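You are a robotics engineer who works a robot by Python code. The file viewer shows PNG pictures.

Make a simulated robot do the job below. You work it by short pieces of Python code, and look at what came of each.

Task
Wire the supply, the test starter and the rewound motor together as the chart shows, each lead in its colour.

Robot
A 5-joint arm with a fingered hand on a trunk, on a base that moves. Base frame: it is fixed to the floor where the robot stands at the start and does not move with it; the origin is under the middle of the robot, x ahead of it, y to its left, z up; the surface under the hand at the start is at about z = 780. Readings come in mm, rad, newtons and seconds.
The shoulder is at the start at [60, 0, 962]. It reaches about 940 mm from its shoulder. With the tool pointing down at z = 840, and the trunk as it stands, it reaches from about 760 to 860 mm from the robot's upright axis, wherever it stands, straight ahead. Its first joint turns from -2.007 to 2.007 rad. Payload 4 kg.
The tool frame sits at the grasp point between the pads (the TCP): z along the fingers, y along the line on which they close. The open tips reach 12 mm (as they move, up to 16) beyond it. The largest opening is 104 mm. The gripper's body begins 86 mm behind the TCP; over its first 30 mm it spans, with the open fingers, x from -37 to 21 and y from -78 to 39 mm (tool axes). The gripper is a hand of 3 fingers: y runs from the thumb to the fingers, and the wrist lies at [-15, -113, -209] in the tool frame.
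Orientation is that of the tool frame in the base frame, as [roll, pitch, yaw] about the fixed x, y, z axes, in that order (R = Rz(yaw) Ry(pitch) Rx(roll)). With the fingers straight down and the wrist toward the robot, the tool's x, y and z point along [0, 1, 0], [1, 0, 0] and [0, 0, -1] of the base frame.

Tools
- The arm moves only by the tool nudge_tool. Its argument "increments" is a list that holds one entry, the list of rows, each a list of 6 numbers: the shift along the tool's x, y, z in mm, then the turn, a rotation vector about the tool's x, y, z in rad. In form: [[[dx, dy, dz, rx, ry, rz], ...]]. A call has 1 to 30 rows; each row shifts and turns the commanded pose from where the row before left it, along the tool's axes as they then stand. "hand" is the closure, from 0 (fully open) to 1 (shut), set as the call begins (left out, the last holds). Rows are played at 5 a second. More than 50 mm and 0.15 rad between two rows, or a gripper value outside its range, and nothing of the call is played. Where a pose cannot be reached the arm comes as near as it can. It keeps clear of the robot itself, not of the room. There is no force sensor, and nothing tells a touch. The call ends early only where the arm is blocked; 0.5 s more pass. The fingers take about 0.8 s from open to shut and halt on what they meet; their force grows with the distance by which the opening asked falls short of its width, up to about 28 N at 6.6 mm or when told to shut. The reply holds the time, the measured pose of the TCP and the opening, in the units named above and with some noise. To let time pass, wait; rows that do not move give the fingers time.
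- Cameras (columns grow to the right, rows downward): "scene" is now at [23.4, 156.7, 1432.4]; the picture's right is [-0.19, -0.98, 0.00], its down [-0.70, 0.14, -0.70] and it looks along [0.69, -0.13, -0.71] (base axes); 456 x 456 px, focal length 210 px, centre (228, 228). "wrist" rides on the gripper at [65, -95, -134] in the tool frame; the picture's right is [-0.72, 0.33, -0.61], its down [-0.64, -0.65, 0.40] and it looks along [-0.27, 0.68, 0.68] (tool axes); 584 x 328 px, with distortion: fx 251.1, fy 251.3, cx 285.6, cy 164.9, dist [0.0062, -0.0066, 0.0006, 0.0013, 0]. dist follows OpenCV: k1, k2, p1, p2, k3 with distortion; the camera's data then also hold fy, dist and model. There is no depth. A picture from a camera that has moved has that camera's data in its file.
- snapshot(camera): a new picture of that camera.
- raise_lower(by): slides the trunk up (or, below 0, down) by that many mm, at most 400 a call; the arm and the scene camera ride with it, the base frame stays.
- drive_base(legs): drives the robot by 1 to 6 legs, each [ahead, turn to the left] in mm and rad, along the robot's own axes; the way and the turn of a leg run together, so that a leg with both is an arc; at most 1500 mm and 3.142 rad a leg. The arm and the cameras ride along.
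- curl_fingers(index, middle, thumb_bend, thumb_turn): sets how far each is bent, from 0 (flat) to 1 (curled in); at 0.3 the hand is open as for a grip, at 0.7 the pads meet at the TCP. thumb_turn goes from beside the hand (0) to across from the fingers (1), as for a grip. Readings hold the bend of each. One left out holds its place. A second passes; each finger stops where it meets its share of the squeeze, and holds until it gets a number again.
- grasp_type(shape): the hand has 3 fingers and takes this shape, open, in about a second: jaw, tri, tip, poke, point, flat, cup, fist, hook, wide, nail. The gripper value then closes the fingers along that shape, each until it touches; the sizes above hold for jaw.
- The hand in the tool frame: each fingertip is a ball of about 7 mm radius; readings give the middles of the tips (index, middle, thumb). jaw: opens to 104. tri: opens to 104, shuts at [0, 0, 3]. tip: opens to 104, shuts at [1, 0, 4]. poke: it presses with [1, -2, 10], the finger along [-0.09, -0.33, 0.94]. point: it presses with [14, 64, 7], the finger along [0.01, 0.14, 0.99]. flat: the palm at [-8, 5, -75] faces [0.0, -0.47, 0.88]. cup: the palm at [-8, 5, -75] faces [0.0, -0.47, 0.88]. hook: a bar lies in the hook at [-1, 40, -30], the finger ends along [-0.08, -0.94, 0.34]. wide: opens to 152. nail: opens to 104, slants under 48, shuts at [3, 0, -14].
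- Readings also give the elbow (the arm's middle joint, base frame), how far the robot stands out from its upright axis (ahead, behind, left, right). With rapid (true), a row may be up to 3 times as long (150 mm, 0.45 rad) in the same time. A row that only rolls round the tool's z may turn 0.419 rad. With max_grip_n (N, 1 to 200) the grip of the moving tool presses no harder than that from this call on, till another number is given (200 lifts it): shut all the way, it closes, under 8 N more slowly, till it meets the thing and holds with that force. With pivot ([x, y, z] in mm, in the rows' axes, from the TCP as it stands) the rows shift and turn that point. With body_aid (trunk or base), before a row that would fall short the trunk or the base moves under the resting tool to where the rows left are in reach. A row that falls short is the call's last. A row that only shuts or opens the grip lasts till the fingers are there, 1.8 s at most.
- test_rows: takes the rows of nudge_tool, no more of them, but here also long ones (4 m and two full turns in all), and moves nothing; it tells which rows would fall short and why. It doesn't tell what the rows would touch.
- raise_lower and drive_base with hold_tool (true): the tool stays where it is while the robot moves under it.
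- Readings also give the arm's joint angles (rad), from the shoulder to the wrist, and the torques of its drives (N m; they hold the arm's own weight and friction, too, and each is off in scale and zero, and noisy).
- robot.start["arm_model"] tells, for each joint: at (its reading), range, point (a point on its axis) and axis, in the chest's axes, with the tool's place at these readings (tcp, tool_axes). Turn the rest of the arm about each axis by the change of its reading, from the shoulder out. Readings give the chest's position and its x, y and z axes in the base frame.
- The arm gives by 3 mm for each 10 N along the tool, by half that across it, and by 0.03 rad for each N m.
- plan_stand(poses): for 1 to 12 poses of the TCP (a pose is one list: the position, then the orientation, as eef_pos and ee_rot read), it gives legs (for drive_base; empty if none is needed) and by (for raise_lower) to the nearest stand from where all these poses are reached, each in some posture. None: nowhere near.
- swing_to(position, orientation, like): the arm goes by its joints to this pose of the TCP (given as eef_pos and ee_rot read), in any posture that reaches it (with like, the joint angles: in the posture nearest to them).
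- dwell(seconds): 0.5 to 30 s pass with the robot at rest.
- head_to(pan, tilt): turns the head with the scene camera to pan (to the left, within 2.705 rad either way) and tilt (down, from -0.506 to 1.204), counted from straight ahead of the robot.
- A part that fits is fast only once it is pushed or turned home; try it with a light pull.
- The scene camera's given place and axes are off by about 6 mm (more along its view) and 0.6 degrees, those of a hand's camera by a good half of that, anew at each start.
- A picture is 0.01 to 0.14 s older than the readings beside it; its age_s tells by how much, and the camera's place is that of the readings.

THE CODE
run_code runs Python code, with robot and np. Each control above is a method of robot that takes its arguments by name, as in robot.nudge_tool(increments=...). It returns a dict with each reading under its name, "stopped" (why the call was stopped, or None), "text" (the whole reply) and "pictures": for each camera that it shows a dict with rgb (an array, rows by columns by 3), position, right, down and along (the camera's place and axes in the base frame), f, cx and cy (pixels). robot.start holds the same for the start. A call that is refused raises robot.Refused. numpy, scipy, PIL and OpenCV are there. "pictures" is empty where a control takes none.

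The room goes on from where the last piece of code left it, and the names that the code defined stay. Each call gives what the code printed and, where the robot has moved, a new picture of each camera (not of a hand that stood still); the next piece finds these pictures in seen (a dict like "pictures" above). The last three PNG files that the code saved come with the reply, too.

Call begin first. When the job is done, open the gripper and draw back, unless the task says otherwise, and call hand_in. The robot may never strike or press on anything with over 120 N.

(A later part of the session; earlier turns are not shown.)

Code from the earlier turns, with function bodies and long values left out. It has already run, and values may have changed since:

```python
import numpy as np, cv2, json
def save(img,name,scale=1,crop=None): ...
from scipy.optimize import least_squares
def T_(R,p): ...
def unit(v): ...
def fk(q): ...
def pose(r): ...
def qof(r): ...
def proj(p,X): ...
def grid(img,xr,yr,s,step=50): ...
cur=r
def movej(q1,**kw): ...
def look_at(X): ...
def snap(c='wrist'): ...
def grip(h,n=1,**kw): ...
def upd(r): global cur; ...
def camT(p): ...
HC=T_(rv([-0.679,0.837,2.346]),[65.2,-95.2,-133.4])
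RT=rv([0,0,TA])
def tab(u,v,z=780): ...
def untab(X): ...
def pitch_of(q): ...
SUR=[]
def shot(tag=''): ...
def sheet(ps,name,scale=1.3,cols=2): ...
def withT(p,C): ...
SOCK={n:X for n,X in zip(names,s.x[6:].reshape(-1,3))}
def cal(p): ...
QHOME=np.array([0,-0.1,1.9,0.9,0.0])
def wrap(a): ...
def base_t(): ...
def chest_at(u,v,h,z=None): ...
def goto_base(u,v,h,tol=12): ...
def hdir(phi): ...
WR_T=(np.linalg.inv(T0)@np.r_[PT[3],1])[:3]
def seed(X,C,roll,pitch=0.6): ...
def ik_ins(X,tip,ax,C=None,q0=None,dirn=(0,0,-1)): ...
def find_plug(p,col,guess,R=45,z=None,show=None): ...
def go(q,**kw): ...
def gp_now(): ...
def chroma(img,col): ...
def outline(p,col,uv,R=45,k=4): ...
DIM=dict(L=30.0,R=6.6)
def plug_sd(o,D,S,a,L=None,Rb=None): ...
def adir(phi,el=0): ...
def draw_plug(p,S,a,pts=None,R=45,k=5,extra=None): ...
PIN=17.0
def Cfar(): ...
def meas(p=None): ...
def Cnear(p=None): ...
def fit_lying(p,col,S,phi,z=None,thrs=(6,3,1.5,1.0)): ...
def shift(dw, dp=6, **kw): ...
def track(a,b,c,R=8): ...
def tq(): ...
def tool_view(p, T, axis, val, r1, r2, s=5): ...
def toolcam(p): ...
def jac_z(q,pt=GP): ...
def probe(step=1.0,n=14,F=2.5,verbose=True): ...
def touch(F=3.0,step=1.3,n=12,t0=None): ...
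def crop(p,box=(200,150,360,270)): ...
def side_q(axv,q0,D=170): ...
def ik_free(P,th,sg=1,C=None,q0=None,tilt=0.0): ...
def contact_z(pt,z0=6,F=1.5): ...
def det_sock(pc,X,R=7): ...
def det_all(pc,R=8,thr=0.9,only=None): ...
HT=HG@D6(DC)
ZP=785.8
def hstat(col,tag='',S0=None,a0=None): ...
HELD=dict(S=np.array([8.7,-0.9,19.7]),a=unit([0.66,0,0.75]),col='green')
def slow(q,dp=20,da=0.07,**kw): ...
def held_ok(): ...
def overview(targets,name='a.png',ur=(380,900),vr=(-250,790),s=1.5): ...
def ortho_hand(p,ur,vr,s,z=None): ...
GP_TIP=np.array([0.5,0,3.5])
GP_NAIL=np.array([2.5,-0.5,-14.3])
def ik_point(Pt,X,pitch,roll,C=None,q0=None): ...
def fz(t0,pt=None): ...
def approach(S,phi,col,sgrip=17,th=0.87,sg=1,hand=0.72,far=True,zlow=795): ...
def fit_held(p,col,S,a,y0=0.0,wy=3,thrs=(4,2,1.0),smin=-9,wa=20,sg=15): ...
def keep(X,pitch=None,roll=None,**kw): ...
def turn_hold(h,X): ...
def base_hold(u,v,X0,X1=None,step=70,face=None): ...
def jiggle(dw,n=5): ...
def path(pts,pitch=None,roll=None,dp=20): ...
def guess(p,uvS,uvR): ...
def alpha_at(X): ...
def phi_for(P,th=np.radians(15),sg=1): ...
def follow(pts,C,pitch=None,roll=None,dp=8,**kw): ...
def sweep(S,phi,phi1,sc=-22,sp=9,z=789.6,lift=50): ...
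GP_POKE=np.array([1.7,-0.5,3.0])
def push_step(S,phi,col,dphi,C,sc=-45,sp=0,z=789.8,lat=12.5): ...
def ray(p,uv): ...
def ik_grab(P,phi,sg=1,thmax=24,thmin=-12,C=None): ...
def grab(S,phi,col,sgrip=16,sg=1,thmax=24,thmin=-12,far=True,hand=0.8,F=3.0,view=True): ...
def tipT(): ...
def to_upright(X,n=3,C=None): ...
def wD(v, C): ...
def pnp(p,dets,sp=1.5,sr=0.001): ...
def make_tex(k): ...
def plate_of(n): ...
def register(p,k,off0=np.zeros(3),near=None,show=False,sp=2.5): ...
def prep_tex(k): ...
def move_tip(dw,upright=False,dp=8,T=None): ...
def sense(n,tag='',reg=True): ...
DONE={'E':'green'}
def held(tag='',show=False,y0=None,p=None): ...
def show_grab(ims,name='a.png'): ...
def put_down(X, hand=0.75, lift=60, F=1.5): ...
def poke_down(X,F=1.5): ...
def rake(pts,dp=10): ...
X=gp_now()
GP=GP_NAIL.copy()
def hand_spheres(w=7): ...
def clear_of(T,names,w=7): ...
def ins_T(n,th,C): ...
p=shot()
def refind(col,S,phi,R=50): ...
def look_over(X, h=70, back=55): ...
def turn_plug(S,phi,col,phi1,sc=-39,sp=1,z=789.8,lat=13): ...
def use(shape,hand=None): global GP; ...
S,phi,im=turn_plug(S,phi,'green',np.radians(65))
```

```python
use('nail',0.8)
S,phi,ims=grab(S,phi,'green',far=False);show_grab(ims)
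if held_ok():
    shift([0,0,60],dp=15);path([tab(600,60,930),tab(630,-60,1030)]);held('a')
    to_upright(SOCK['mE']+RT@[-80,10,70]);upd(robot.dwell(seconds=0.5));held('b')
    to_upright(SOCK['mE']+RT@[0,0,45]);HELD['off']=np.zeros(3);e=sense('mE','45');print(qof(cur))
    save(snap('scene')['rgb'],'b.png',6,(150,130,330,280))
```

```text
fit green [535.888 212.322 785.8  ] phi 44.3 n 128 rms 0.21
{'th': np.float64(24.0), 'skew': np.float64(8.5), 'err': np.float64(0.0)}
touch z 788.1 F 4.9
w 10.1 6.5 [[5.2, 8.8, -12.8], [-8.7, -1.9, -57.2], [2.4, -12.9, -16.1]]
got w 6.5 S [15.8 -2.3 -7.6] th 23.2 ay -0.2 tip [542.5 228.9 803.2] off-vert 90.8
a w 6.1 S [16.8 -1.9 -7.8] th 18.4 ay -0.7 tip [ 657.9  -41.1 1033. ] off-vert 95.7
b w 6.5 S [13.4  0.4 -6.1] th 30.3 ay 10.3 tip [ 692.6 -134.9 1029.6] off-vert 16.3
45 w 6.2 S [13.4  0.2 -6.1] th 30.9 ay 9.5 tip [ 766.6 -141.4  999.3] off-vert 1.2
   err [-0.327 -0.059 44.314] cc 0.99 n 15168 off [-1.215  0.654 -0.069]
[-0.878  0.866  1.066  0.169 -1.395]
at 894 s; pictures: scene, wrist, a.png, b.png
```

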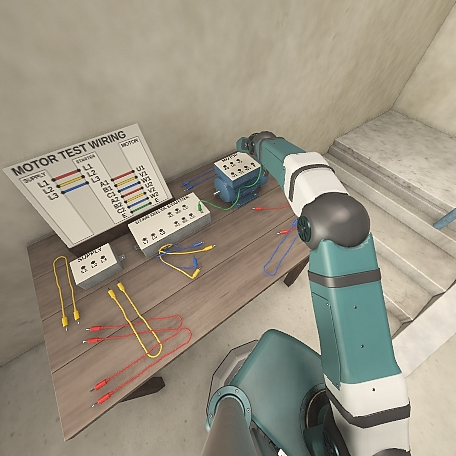

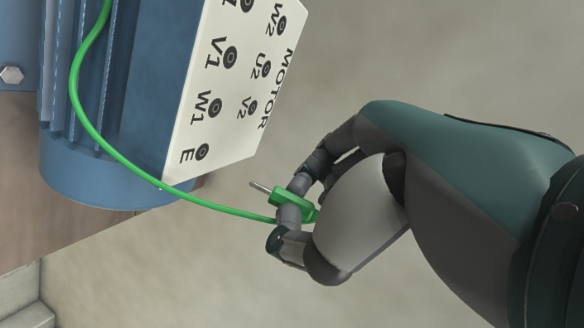

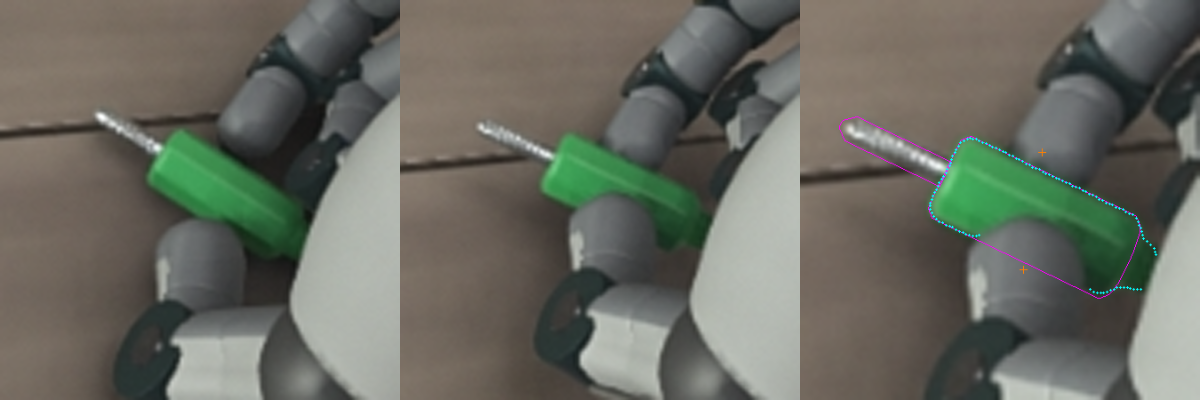

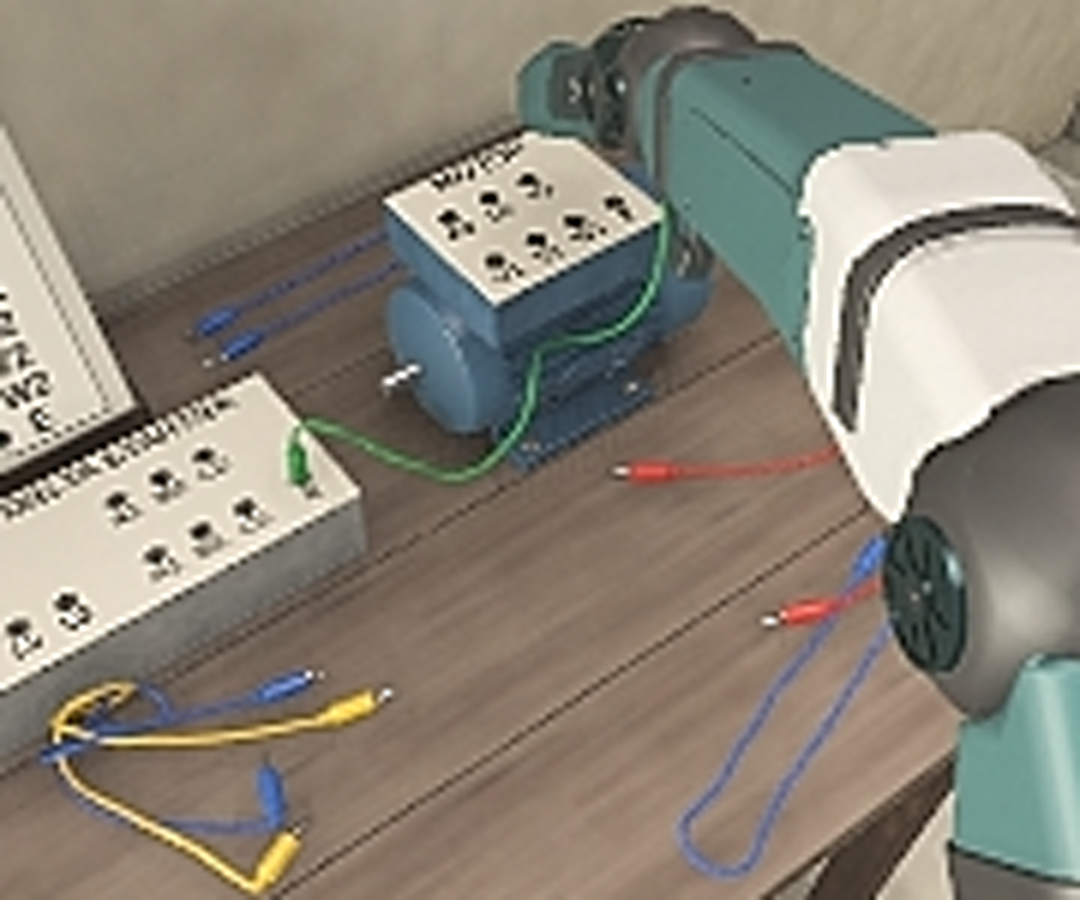

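```python
THUMB=np.array([[270,222],[274,208],[281,202],[291,202],[299,208],[303,222],[303,260],[262,260]],np.float32)
BIGT=np.array([[312,232],[318,205],[335,180],[360,160],[400,160],[400,260],[312,260]],np.float32)
def sil_samples(pc,S,a):
    o=pc['position'];L,Rb=DIM['L'],DIM['R']-0.15
    v=unit(S-o);e1=unit(np.cross(a,v));e2=np.cross(e1,a)   # e2: along the view, across the axis
    P=[];N=[];W=[]
    for sgn in (1,-1):
        for s_ in np.arange(-L+3,-2.4,1.5): P.append(S+a*s_+sgn*e1*Rb);N.append(sgn*e1);W.append(0)
        for s_ in np.arange(3.5,PIN-2.5,1.0): P.append(S+a*s_+sgn*e1*1.85);N.append(sgn*e1);W.append(1)
    sg=np.sign(-(v@a)) # which rim makes the front outline
    k=abs(v@a)/np.sqrt(1-(v@a)**2)
    for t in [-0.7,-0.6,-0.5,0.5,0.6,0.7]:
        r_=Rb-1.0;P.append(S+e1*r_*t*1.1+a*k*r_*np.sqrt(1-(t*1.1)**2));N.append(a);W.append(2)
    for t in [-0.4,0,0.4]: P.append(S+a*(PIN-0.6-0.1*abs(t))+e1*t);N.append(a);W.append(3)
    P=np.array(P);N=np.array(N);uv=proj(pc,P);n=proj(pc,P+0.1*N)-uv;n/=np.linalg.norm(n,axis=1)[:,None]
    return uv,n,np.array(W)
def edge_fit(p,col,S,a,y0=-2.3,ay0=0.0,sgr=15,smin=None):
    pc=toolcam(p);img=p['rgb'].astype(np.float32);ch=chroma(p['rgb'],col).astype(np.float32)
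    x=np.r_[S,np.arctan2(a[2],a[0]),0.0]
    A=lambda x:np.array([np.cos(x[3])*np.cos(x[4]),np.sin(x[4]),np.sin(x[3])*np.cos(x[4])])
    for R in [4,2.5,1.5,1.2]:
        uv,n,W=sil_samples(pc,x[:3],A(x));ts=np.arange(-R-0.5,R+0.51,0.25)
        Q=(uv[:,None]+n[:,None]*ts[None,:,None]).astype(np.float32)
        V=cv2.remap(img,Q[...,0],Q[...,1],cv2.INTER_CUBIC);Cc=cv2.remap(ch,Q[...,0],Q[...,1],cv2.INTER_CUBIC)
        gi=np.linalg.norm(V[:,4:]-V[:,:-4],axis=2);gc=np.maximum(Cc[:,:-4]-Cc[:,4:],0)*2
        G=np.where(((W==0)|(W==2))[:,None],gc+0.15*gi,gi)*np.exp(-0.5*(ts[2:-2]/(R*1.1))**2)
        j=G.argmax(1);st=G.max(1);tgt=uv+n*ts[2:-2][j][:,None]
        ok=(st>7)&(j>0)&(j<G.shape[1]-1)&np.array([cv2.pointPolygonTest(THUMB,tuple(map(float,u)),True)<-1.0 and cv2.pointPolygonTest(BIGT,tuple(map(float,u)),True)<-1 for u in uv])
        w=np.where(W==1,0.7,1.0)*np.minimum(st/20,1)*ok
        if R>3: w=w*((W==0)|(W==2))
        def f(x):
            u2,_,_=sil_samples(pc,x[:3],A(x))
            return np.r_[w*((u2-tgt)*n).sum(1),10*((x[:3]-sgr*A(x))[1]-y0),150*(x[4]-ay0)]
        s=least_squares(f,x,loss='soft_l1',f_scale=0.3);x=s.x
    return x[:3],A(x),draw_plug(pc,x[:3],A(x),tgt[w>0],k=5,R=40),float(np.median(np.abs(s.fun[:-2][w>0]))),int((w>0).sum())
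def held(tag='',show=False,y0=None,p=None,quiet=False):
    a=p or shot(tag);best=None
    starts=[]
    try: starts.append(fit_held(a,HELD['col'],HELD['S'],unit(HELD['a']*[1,0,1]),y0=-2.3,smin=-20,thrs=(6,3,1.5,0.8),wa=300)[:2])
    except Exception as ex: pass
    starts.append((HELD['S'],HELD['a']))
    for S0,a0 in starts:
        r_=edge_fit(a,HELD['col'],S0,a0);sc=r_[4]/(0.15+r_[3])
        if best is None or sc>best[0]: best=(sc,r_)
    S1,a1,im,med,n=best[1]
    HELD.update(S=S1,a=a1,im=im,p=a)
    if not quiet:
        T=meas(a);aw=T[:3,:3]@a1
        print(tag,'w',a['r']['width'],'S',S1.round(1),'th %.1f'%np.degrees(np.arctan2(a1[2],a1[0])),'res %.2f n %d'%(med,n),'tip',untab((T@np.r_[S1+PIN*a1,1])[:3]).round(1),'off-vert %.1f'%np.degrees(np.arccos(-aw[2])))
    return im
ims=[]
for p in SUR[-4:]:
    ims.append(held(p['tag'],p=p))
sheet(ims,'a.png',1.1,4)
```

```text
got w 6.5 S [15.5 -2.3 -7.4] th 24.5 res 0.15 n 47 tip [643.6  75.3 892. ] off-vert 59.9
a w 6.1 S [16.9 -2.3 -8.8] th 17.3 res 0.21 n 49 tip [ 710.5  -69.7 1020.1] off-vert 67.4
b w 6.5 S [15.4 -2.3 -8. ] th 21.2 res 0.15 n 49 tip [ 719.  -135.5 1014. ] off-vert 3.5
45 w 6.2 S [15.3 -2.3 -7.6] th 22.9 res 0.14 n 48 tip [ 759.8 -139.6  999.3] off-vert 12.8
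at 894 s; pictures: a.png
```

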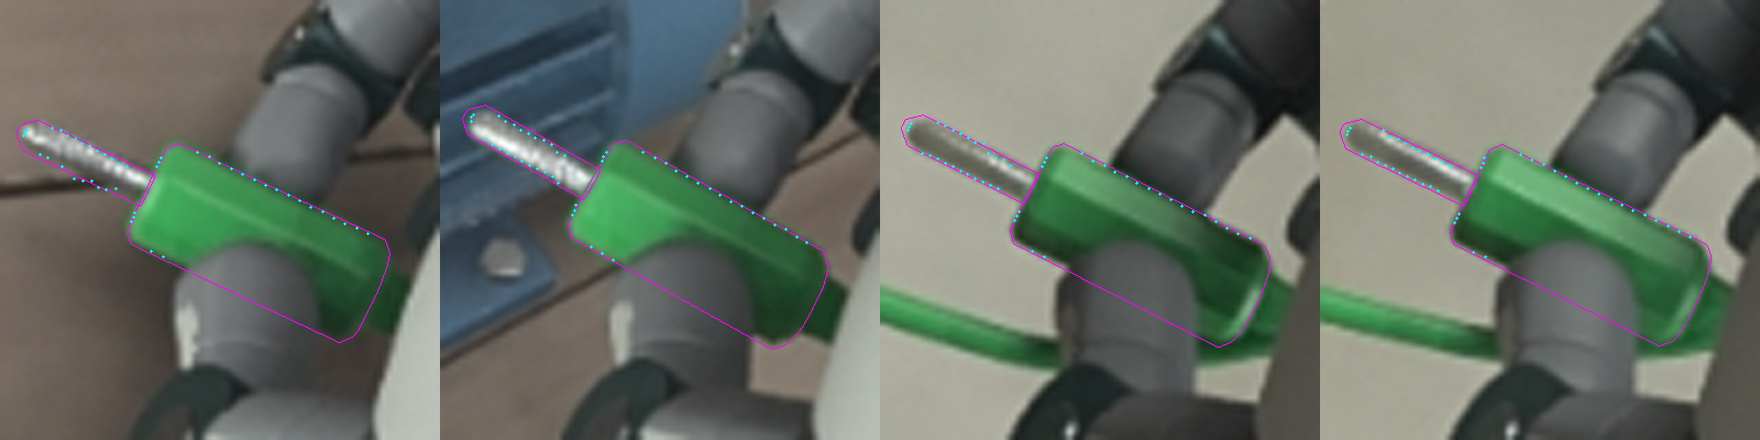

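```python
def tip_err(n,p=None):
    T=meas(p);T[:3,3]+=HELD.get('off',np.zeros(3));return (T@np.r_[tipT(),1])[:3]-SOCK[n]
def ray_dirs():
    T=pose(cur);d=T[:3,:3]@(tipT()-HT[:3,3]);d[2]=0;d=unit(d);return d,np.array([-d[1],d[0],0])
BIAS=0.5
def align(n,hs=(40,20),zend=3.5):
    for h in hs:
        e=sense(n,str(h));move_tip(np.array([0,0,h])+ray_dirs()[0]*BIAS-e,True)
    e=sense(n,'low');move_tip(np.array([0,0,zend])+ray_dirs()[0]*BIAS-e)
def peck(n,tries=((0,0),(1.6,0),(-1.6,0),(3.2,0),(-3.2,0),(0,1.5),(0,-1.5),(4.8,0),(-4.8,0)),Fmax=2.6):
    d,l=ray_dirs();last=np.zeros(3);upd(robot.dwell(seconds=0.5));t0=tq();HELD['t0']=t0
    z0=tip_err(n)[2]
    for a_,b_ in tries:
        o=d*a_+l*b_
        if np.any(o!=last): move_tip(o-last);last=o
        dz=0;log=[]
        for k in range(12):
            move_tip(np.array([0,0,-1.3]));dz+=1.3;f_=fz(t0,tipT());z=tip_err(n)[2];log.append('%.1f/%.1f'%(z,f_))
            if z<-5.0: print('in at',(a_,b_),' '.join(log),untab(tip_err(n)).round(1));return True
            if f_>Fmax and z>-3.2: break
            if f_>5: break
        print('blocked',(a_,b_),' '.join(log));move_tip(np.array([0,0,dz]))
        S0=HELD['S'].copy();t_old=tipT();held(quiet=True);dv=pose(cur)[:3,:3]@(tipT()-t_old)
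        if np.linalg.norm(dv)>0.7: print('moved in grip',untab(dv));move_tip(-dv)
        if not held_ok(): return False
    return False
def push_home(n,F=14.0):
    t0=HELD['t0'];log=[]
    for k in range(24):
        move_tip(np.array([0,0,-1.6]));f_=fz(t0,tipT());z=tip_err(n)[2];log.append('%.1f/%.1f'%(z,f_))
        if (f_>F and z<-15.5) or f_>20 or z<-23 or not cur['width']>1.5: break
    print('push',' '.join(log));log=[]
    for k in range(14):
        move_tip(np.array([0,0,2.0 if f_>3 else 1.0]));f_=fz(t0,tipT());z=tip_err(n)[2];log.append('%.1f/%.1f'%(z,f_))
        if f_<-1.5: break
    print('pull',' '.join(log));move_tip(np.array([0,0,-1.2]))
def release(n,col,hand=0.82):
    grip(hand,4);T=pose(cur);w=T[:3,2].copy();w[2]=0;w=unit(w)
    shift(-w*20+[0,0,3],dp=8);shift(-w*12+[0,0,28],dp=10);p=shot('chk')
    g=register(p,plate_of(n),near=SOCK[n],off0=HELD.get('off',np.zeros(3)))
    pc=g['pc'] if g is not None and g['cc']>0.7 else withT(cal(p),T_(camT(cal(p))[:3,:3],cal(p)['position']+HELD.get('off',0)))
    return draw_plug(pc,SOCK[n],np.array([0,0,-1.]),k=5,R=40),w
align('mE');ok=peck('mE');save(crop(shot(),(200,130,340,250)),'a.png',4)
```

```text
40 w 6.2 S [15.3 -2.3 -7.7] th 22.9 res 0.15 n 48 tip [ 759.7 -139.6  999.3] off-vert 12.8
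   err [-7.176  1.693 44.344] cc 0.99 n 15037 off [-1.216  0.627 -0.137]
20 w 6.2 S [15.3 -2.3 -7.5] th 22.8 res 0.17 n 48 tip [ 767.2 -141.8  994.8] off-vert 0.3
   err [ 0.79  -0.859 39.465] cc 0.98 n 11492 off [-0.607 -0.037  0.056]
low w 6.2 S [15.3 -2.3 -7.6] th 22.8 res 0.15 n 47 tip [ 766.2 -142.   975.7] off-vert 0.2
   err [-0.036 -0.365 19.895] cc 0.97 n 8322 off [ 0.287  1.067 -0.128]
in at (0, 0) 3.3/-0.4 2.0/0.1 0.6/-0.2 -0.4/0.4 -0.4/0.2 -1.8/0.6 -4.6/0.4 -5.1/1.3 [ 1.1  0.4 -5.1]
at 904 s; pictures: scene, wrist, a.png
```

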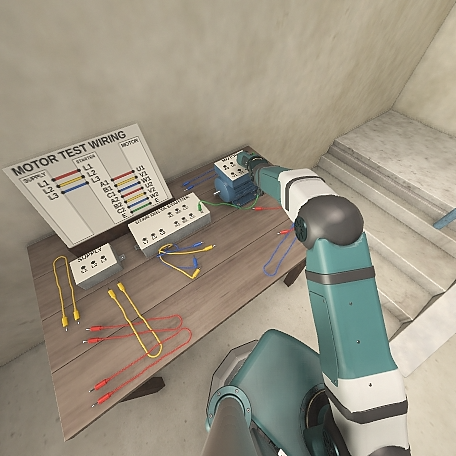

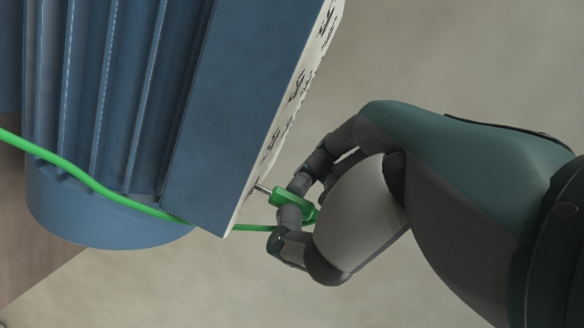

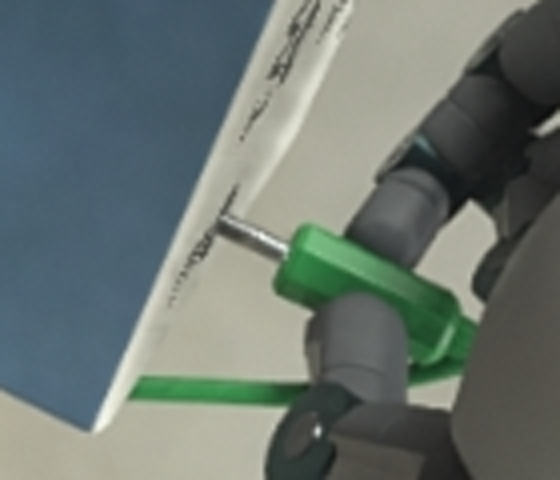

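```python
push_home('mE');im,w=release('mE','green');save(im,'a.png')
shift(-w*30+[0,0,60],dp=15)
save(snap('scene')['rgb'],'b.png',6,(150,130,330,280))
```

```text
push -5.5/2.9 -8.9/3.0 -9.3/2.9 -10.5/4.6 -10.6/6.0 -11.0/7.6 -11.1/8.9 -11.3/9.8 -13.2/11.8 -14.0/13.9 -13.6/15.2 -18.3/12.5 -18.4/14.5
pull -18.4/12.4 -18.2/9.4 -18.0/5.5 -17.3/3.8 -17.3/1.8 -17.0/0.2 -16.2/-1.8
at 919 s; pictures: scene, wrist, a.png, b.png
```

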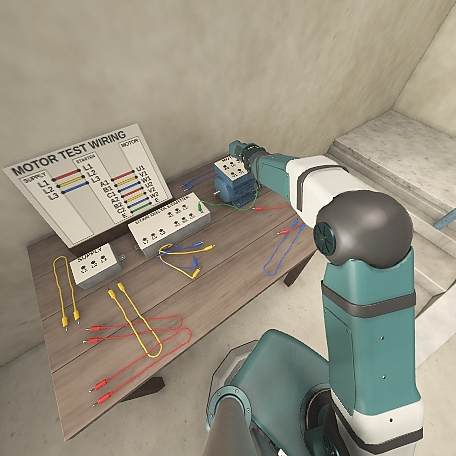

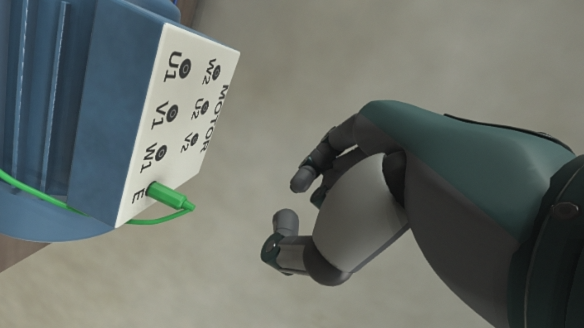

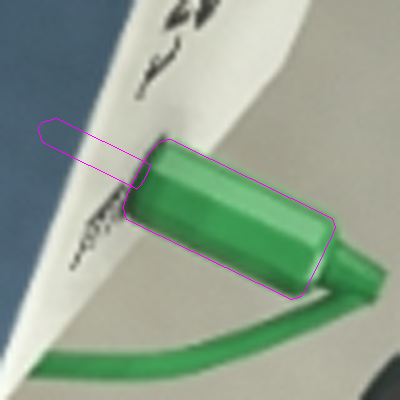

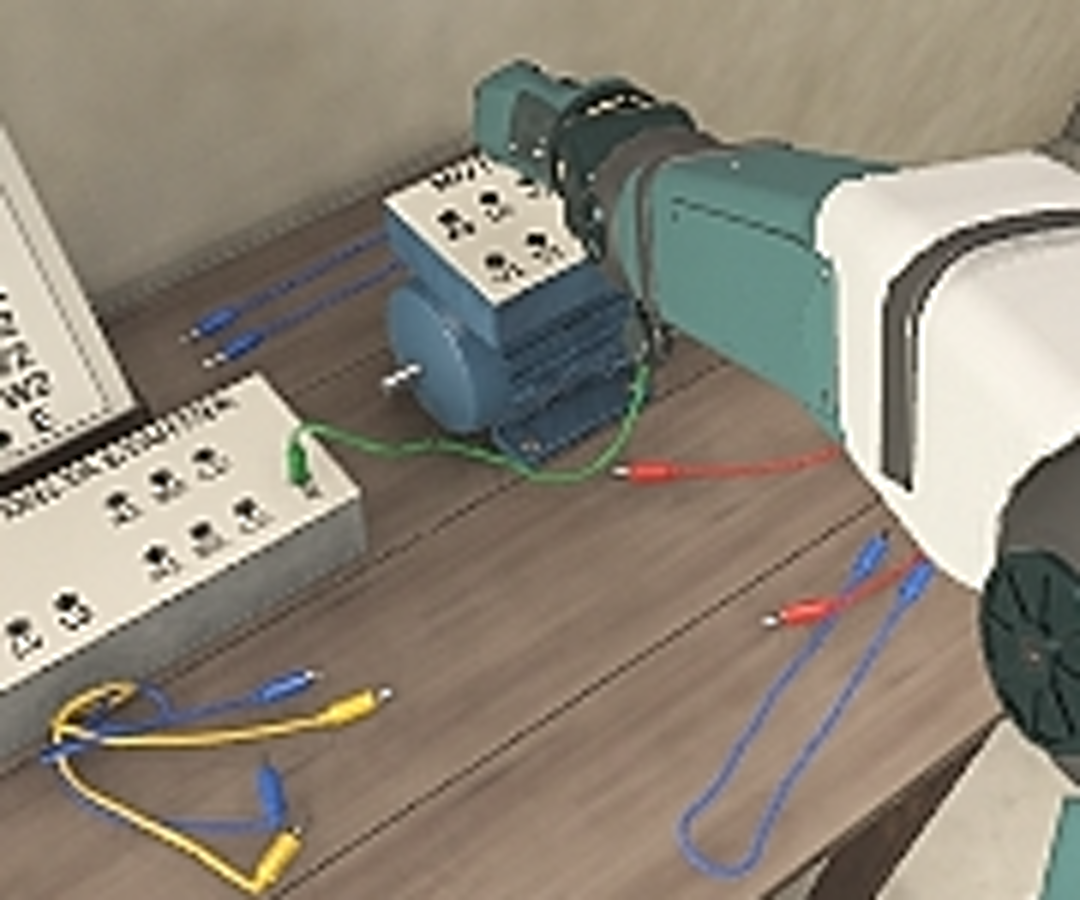

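```python
DONE['mE']='green'
path([tab(560,-20,1080)],pitch=0.9,roll=-0.5);movej(np.r_[qof(cur)[0],QHOME[1:]])
ur=(860,1110);vr=(-260,240)
a=[grid(ortho_hand(SUR[i],ur,vr,1.8,z=ZP),ur,vr,1.8,50) for i in [2,3,7,30]]
sheet(a,'a.png',1,2)
for i in [3,7]:
    for g in [tab(990,60,ZP),tab(1025,65,ZP)]:
        P,ph,im=find_plug(SUR[i],'blue',g,R=30,z=ZP)
```

```text
plug blue [1001.52    71.124  785.8  ] phi 92.4 len 41.8 wid 15.6
plug blue [1002.595   70.717  785.8  ] phi 89.8 len 42.5 wid 13.5
plug blue [1000.733   71.192  785.8  ] phi 95.5 len 39.9 wid 15.2
plug blue [1002.111   70.367  785.8  ] phi 91.3 len 39.6 wid 12.9
at 924 s; pictures: scene, wrist, a.png
```

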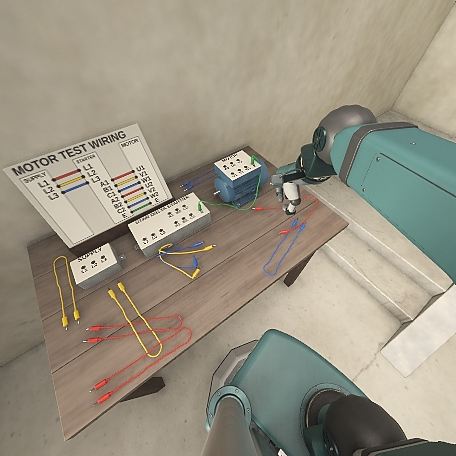

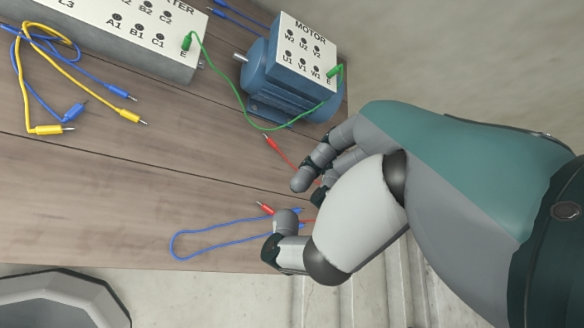

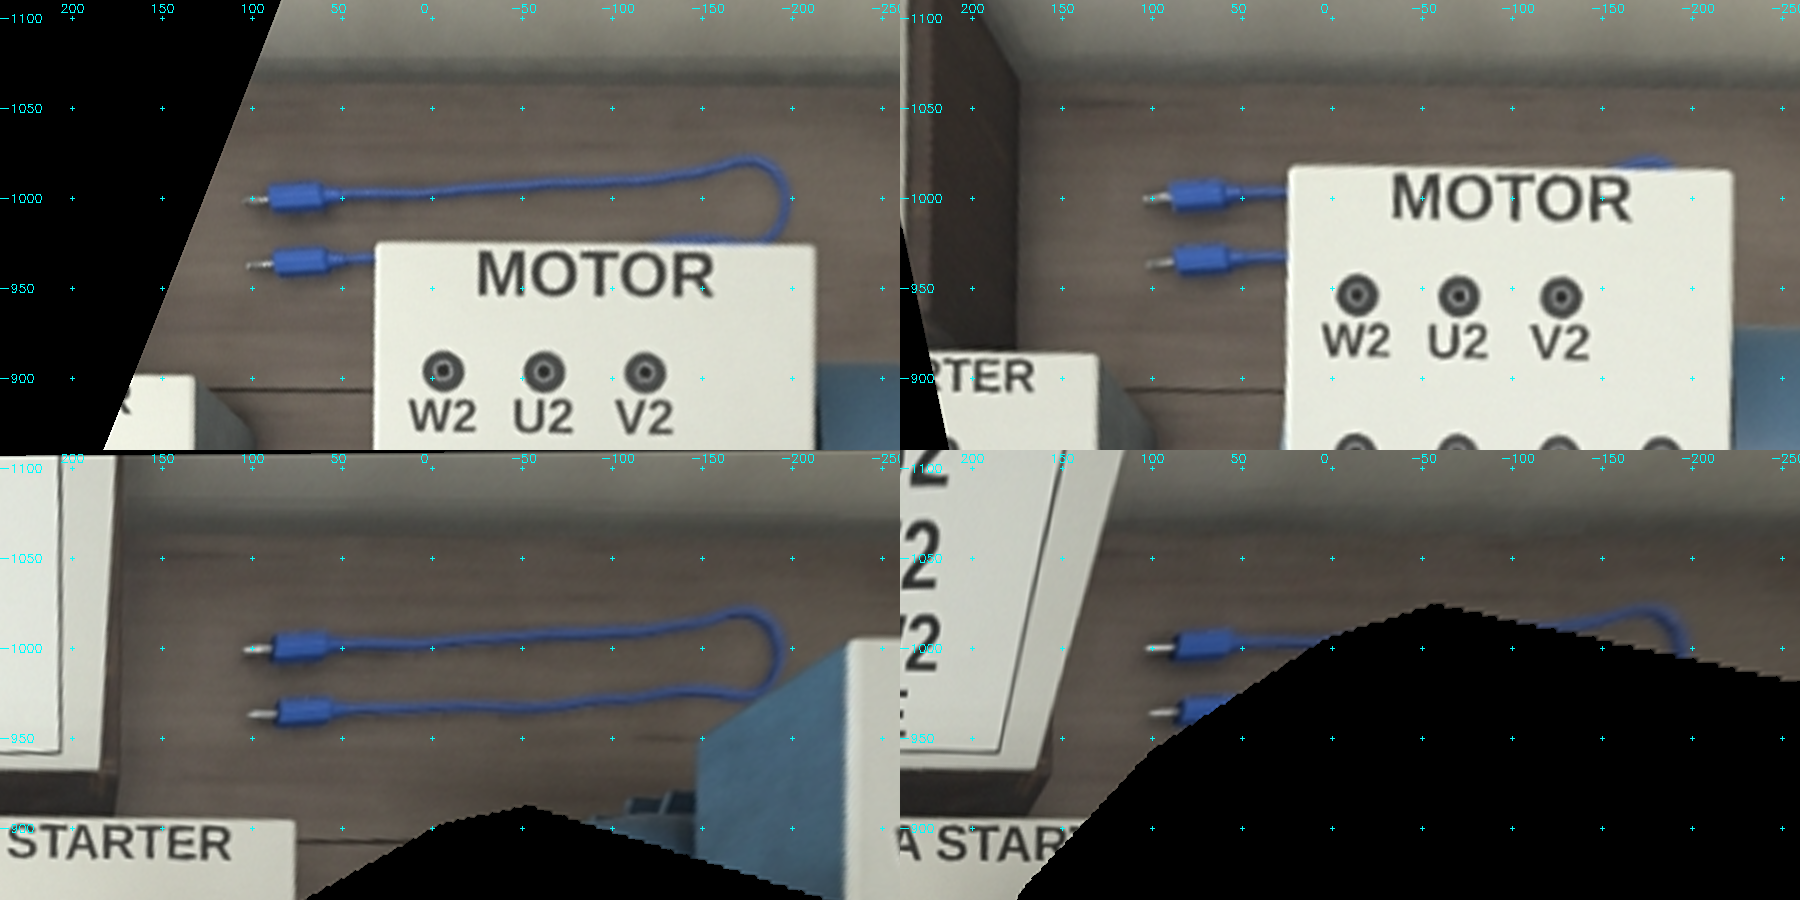

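```python
def goto_near(u,v,h=0.0):
    b=base_t()
    if b[0]>62:
        if abs(b[2])>0.35: print('odd heading');return
        upd(robot.drive_base(legs=[[-(b[0]-40)/np.cos(b[2]),0]]))
    if u<=62: goto_base(u,v,h);return
    goto_base(40,v-np.tan(h)*(u-40),h)
    b=base_t();upd(robot.drive_base(legs=[[(u-b[0])/np.cos(b[2]),0]]));b=base_t();print('base',b[:2],np.degrees(b[2]))
use('poke');movej(np.r_[-1.0,QHOME[1:]])
goto_near(150,150)
movej(np.r_[0.1,0.2,1.55,0.7,0]);look_at(tab(850,100,850))
go(ik_free(tab(800,60,1060),0));go(ik_free(tab(960,40,960),0));print(qof(cur),untab(gp_now()))
go(ik_free(tab(975,30,860),0));p=shot('b3')
S,phi,im=fit_lying(p,'blue',tab(964,87,ZP),np.radians(92),z=ZP);S_r,phi_r,im2=fit_lying(p,'blue',tab(1000,89,ZP),np.radians(92),z=ZP)
print(qof(cur),untab((pose(cur)@np.r_[WR_T,1])[:3]))
```

```text
base [ 39.133 154.258] 0.8021409131831659
base [152.591 152.507] 0.458366236104659
[0.187 0.932 0.925 0.642 0.   ] [961.26   36.413 957.899]
fit blue [963.338  86.104 785.8  ] phi 93.4 n 133 rms 0.22
fit blue [999.026  88.39  785.8  ] phi 93.7 n 117 rms 0.23
[ 0.194  1.107  0.876  0.513 -0.005] [ 861.784   34.459 1072.814]
at 946 s; pictures: scene, wrist
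```

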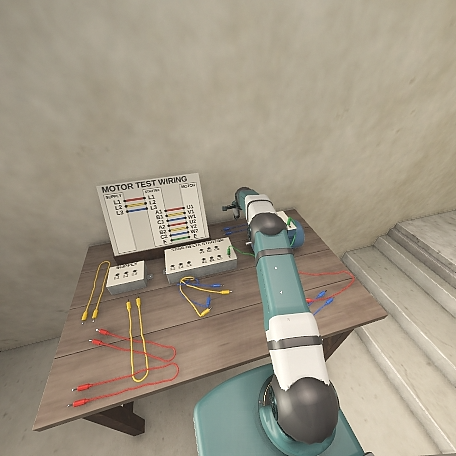

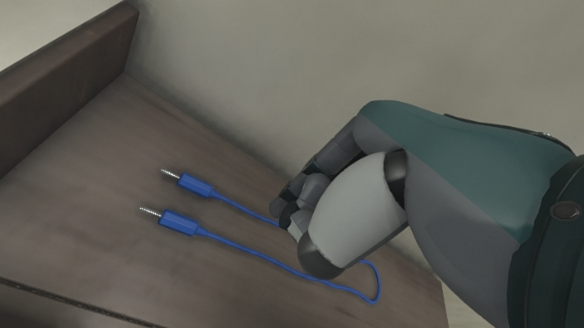

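```python
def push_line(A,B,z=790.0,lift=60):
    A=np.r_[A[:2],z];B=np.r_[B[:2],z]
    go(ik_free(A+[0,0,55],0));go(ik_free(A+[0,0,16],0,C=Cnear()));C=Cnear();t0=tq()
    follow([A],C,dp=6);f0=fz(t0)
    follow(list(np.linspace(A,B,int(np.linalg.norm(B-A)/20)+2)[1:]),C,dp=7);print('F',round(f0,1),round(fz(t0),1))
    d=unit(B-A);follow([B-d*4,B-d*4+[0,0,lift]],C,dp=15)
push_line(tab(982,64),tab(942,62))
go(ik_free(tab(945,35,860),0))
S,phi,im=refind('blue',tab(932,85,ZP),np.radians(85),R=35);save(im,'a.png',0.7);print(np.degrees(phi_for(S,0.0)))
```

```text
F 0.1 1.0
plug blue [933.428  66.906 785.8  ] phi 103.8 len 33.6 wid 12.9
fit blue [929.836  81.886 785.8  ] phi 103.4 n 136 rms 0.25
82.92602939841906
at 952 s; pictures: scene, wrist, a.png
```

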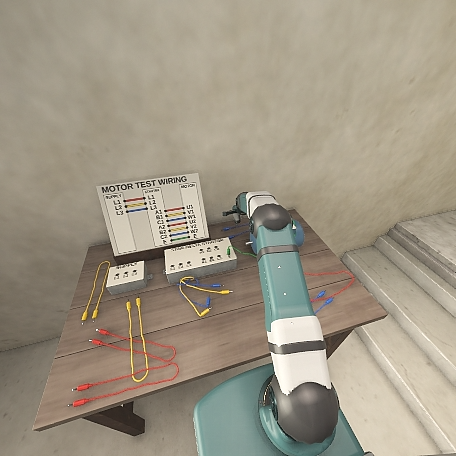

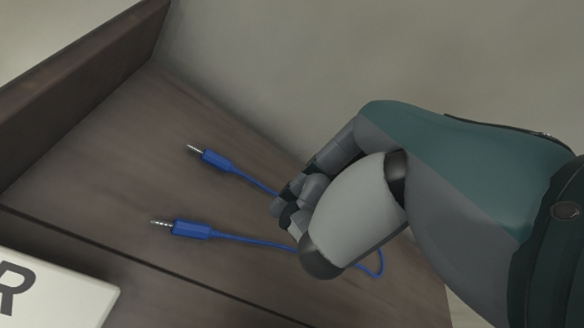

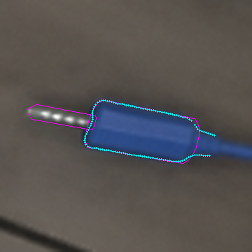

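```python
shift([0,0,30]);use('nail',0.8)
S,phi,ims=grab(S,phi,'blue',far=False,thmin=-6,sgrip=16);show_grab(ims)
```

```text
fit blue [926.317  81.251 785.8  ] phi 104.3 n 134 rms 0.22
{'th': np.float64(-6.0), 'skew': np.float64(-14.3), 'err': np.float64(0.0)}
touch z 787.6 F 4.5
w 9.5 6.7 [[4.1, 8.5, -14.0], [-8.8, -1.5, -57.4], [2.6, -11.1, -16.4]]
got w 6.7 S [ 18.6  -2.3 -14.5] th 3.3 res 0.14 n 44 tip [931.4 100.1 800.4] off-vert 80.9
at 967 s; pictures: scene, wrist, a.png
```

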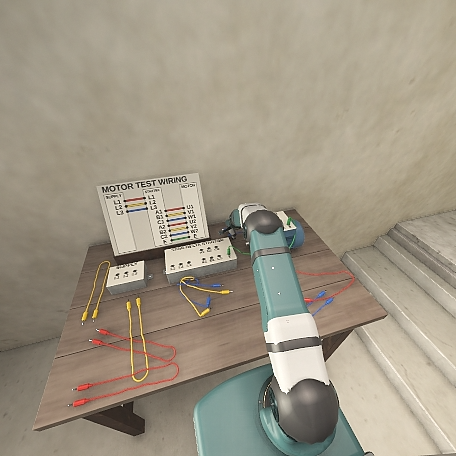

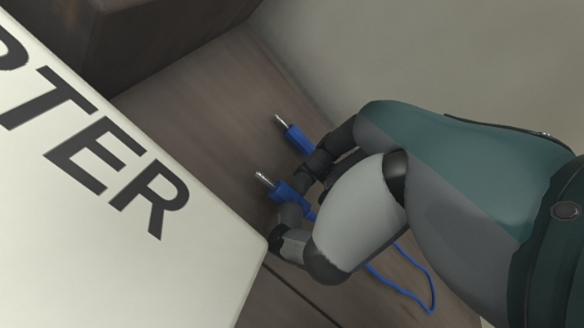

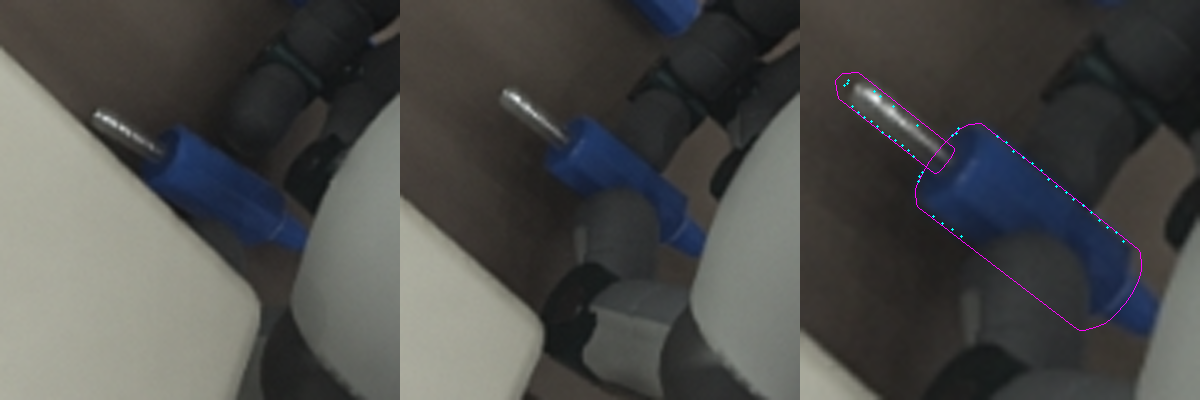

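```python
slow(ik_free(tab(925,60,900),0.0),dp=15);slow(ik_free(tab(915,55,1040),0.0),dp=20)
A28=np.array([np.cos(0.48),0,np.sin(0.48)])
def ik_up(X,a=A28,C=None):
    C=Cfar() if C is None else C
    return ik_ins(X,GP,a,C=C,q0=seed(X,C,1.5,-0.3),dirn=(0,0,1))
q,e=ik_up(tab(900,55,1130));print(q,e,untab((Cfar()@fk(q)@np.r_[WR_T,1])[:3]),untab((Cfar()@fk(q)@HC)[:3,3]))
upd(robot.raise_lower(by=150));print(untab(gp_now()))
q,e=ik_up(tab(890,55,1290));print(q,e,untab((Cfar()@fk(q)@np.r_[WR_T,1])[:3]))
slow(q,dp=25,da=0.1);held('up')
for k in range(2): upd(robot.raise_lower(by=110))
upd(robot.dwell(seconds=2));held('hang');look_at(tab(850,55,1100))
save(snap('scene')['rgb'],'b.png',4,(130,110,330,340))
```

```text
[ 0.183  0.734  1.774 -1.316  1.874] 1.508656187164432e-13 [ 700.7     68.561 1024.306] [ 735.961   68.232 1130.617]
[ 912.78    51.925 1187.802]
[ 0.184  0.695  1.815 -1.317  1.874] 4.619071884667064e-13 [ 690.714   68.771 1184.306]
up w 6.4 S [ 18.2  -2.3 -13.7] th 1.8 res 0.15 n 44 tip [ 876.2   50.6 1320.4] off-vert 153.9
hang w 6.4 S [ 18.   -2.3 -13.3] th 3.4 res 0.17 n 48 tip [ 877.    49.9 1540.4] off-vert 155.6
at 986 s; pictures: scene, wrist, b.png
```

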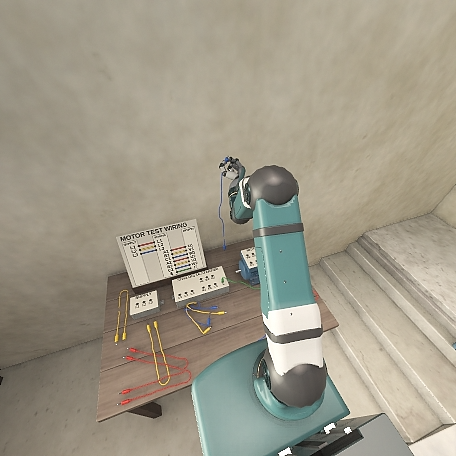

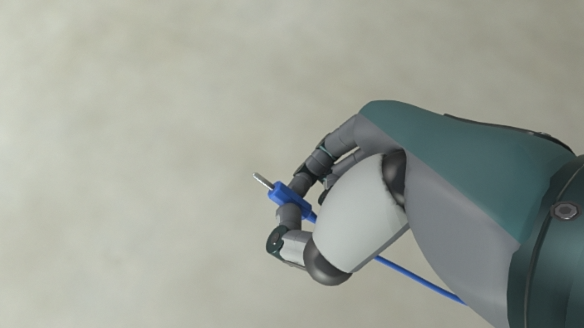

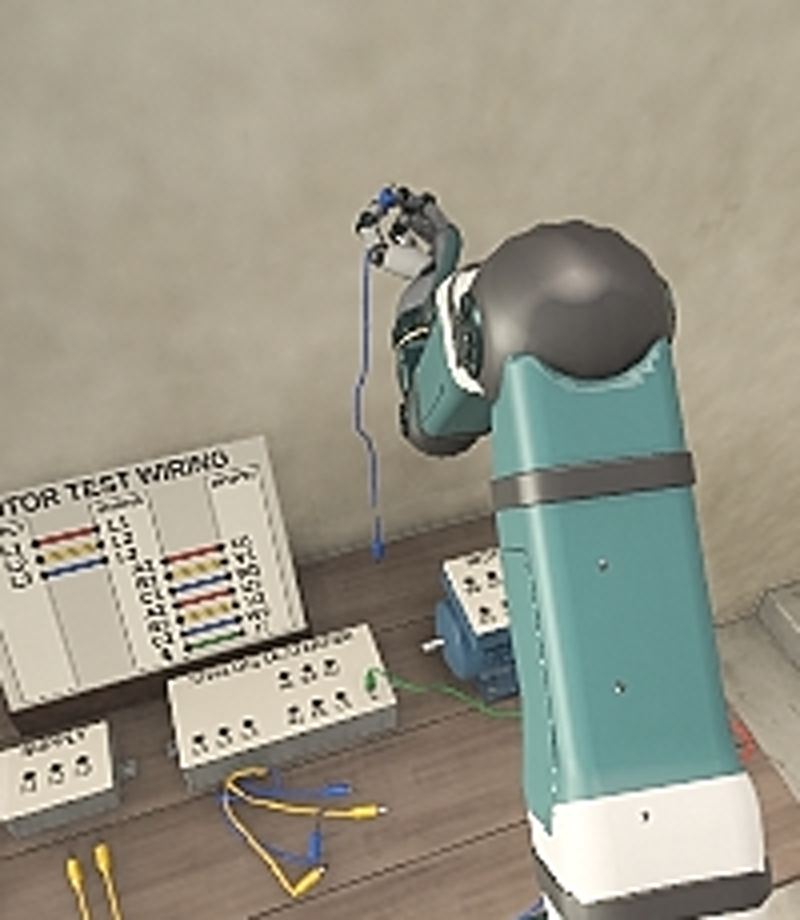

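```python
p=snap('scene');d=ray(p,[(224.5,250)])[0];o=p['position'];X=gp_now();t=((X-o)[:2]@d[:2])/(d[:2]@d[:2]);low=o+t*d;print(untab(low),untab(X))
HANG=X[2]-low[2];print('hang',HANG)
upd(robot.raise_lower(by=50))
for X in [tab(720,70,1560),tab(570,90,1540)]:
    q,e=ik_up(X);print(q,e);slow(q,dp=14)
upd(robot.dwell(seconds=2))
for F in [10,5,3]:
    grip(1.0,6,max_grip_n=F);held('F%d'%F)
    if np.degrees(np.arctan2(HELD['a'][2],HELD['a'][0]))>20 or not held_ok(): break
```

```text
[893.418  64.386 970.543] [ 890.437   55.089 1510.832]
hang 540.2893841335593
[ 0.213  0.397  2.418 -1.623  1.874] 2.6771582304505203e-13
[ 0.23   0.504  2.556 -1.997  1.903] 87.8857811593029
F10 w 6.6 S [ 18.6  -2.3 -11.3] th 7.0 res 0.11 n 47 tip [ 636.7   71.1 1568.7] off-vert 152.2
F5 w 6.9 S [ 18.4  -2.3 -11.8] th 3.6 res 0.07 n 49 tip [ 635.6   70.4 1567.8] off-vert 148.8
F3 w 6.8 S [ 18.2  -2.3 -11.7] th 4.7 res 0.04 n 50 tip [ 636.1   70.7 1567.8] off-vert 149.8
at 1000 s; pictures: scene, wrist
```

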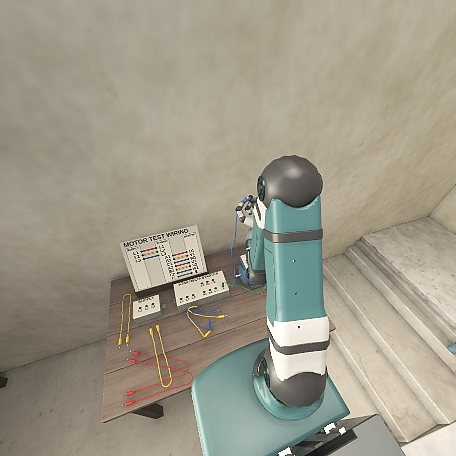

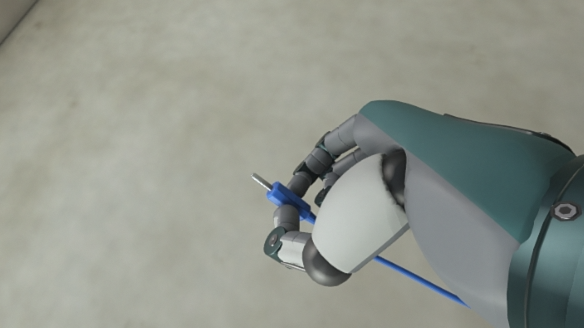

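```python
grip(1.0,4,max_grip_n=200)
def path(pts,pitch=None,roll=None,dp=20):
    for X in pts:
        q0=qof(cur);q,e=ik_point(GP,X,pitch_of(q0) if pitch is None else pitch,q0[4] if roll is None else roll,Cfar())
        if e>25: raise RuntimeError('path short %.0f at %s'%(e,untab(X)))
        if e>3: print('short',e)
        slow(q,dp=dp)
upd(robot.drive_base(legs=[[-105,0]]));print(base_t(),untab(gp_now()))
path([tab(560,100,1545)],pitch=-0.1,roll=1.57,dp=12)
upd(robot.dwell(seconds=3))
upd(robot.raise_lower(by=-200));upd(robot.dwell(seconds=1));look_at(tab(600,50,900))
path([tab(560,80,1310),tab(562,20,1260)],dp=10)
ims=[snap('scene')['rgb'][150:310,150:330]]
upd(robot.raise_lower(by=-60));path([tab(580,-60,1170)],dp=12);upd(robot.raise_lower(by=-60));path([tab(640,-70,1100)],pitch=0.1,roll=0.3,dp=12);upd(robot.raise_lower(by=-40))
look_at(tab(650,50,850));ims.append(snap('scene')['rgb'][150:310,150:330]);held('l');print(cur['chest position'])
sheet(ims,'b.png',4.5)
```

```text
[ 49.172 150.507   0.013] [ 544.6     73.313 1539.51 ]
Traceback (most recent call last):
  File "code95", line 10, in <module>
    path([tab(560,100,1545)],pitch=-0.1,roll=1.57,dp=12)
    ~~~~^^^^^^^^^^^^^^^^^^^^^^^^^^^^^^^^^^^^^^^^^^^^^^^^
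  File "code95", line 6, in path
    if e>25: raise RuntimeError('path short %.0f at %s'%(e,untab(X)))
             ^^^^^^^^^^^^^^^^^^^^^^^^^^^^^^^^^^^^^^^^^^^^^^^^^^^^^^^^
RuntimeError: path short 33 at [ 560.  100. 1545.]
at 1003 s; pictures: scene, wrist
```

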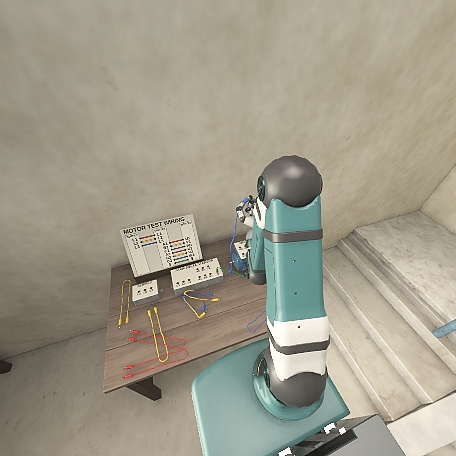

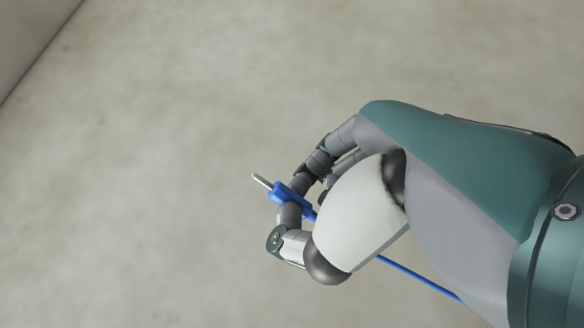

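```python
path([tab(570,100,1680)],pitch=-0.1,roll=1.57,dp=14)
upd(robot.dwell(seconds=2))
upd(robot.raise_lower(by=-330));upd(robot.dwell(seconds=1));look_at(tab(600,50,900));print(untab(gp_now()))
path([tab(570,80,1310),tab(570,20,1260)],dp=10)
ims=[snap('scene')['rgb'][150:310,150:330]]
upd(robot.raise_lower(by=-60));path([tab(590,-60,1170)],dp=12);upd(robot.raise_lower(by=-30));path([tab(650,-70,1100)],pitch=0.1,roll=0.3,dp=12)
look_at(tab(650,50,850));ims.append(snap('scene')['rgb'][150:310,150:330]);held('l');print(cur['chest position'])
sheet(ims,'b.png',4.5)
```

```text
[ 572.446  101.388 1353.581]
l w 6.3 S [ 18.5  -2.3 -13. ] th 6.3 res 0.09 n 42 tip [ 666.5  -42.  1107.5] off-vert 103.1
[96.2, 126.3, 1058.8]
at 1033 s; pictures: scene, wrist, b.png
```

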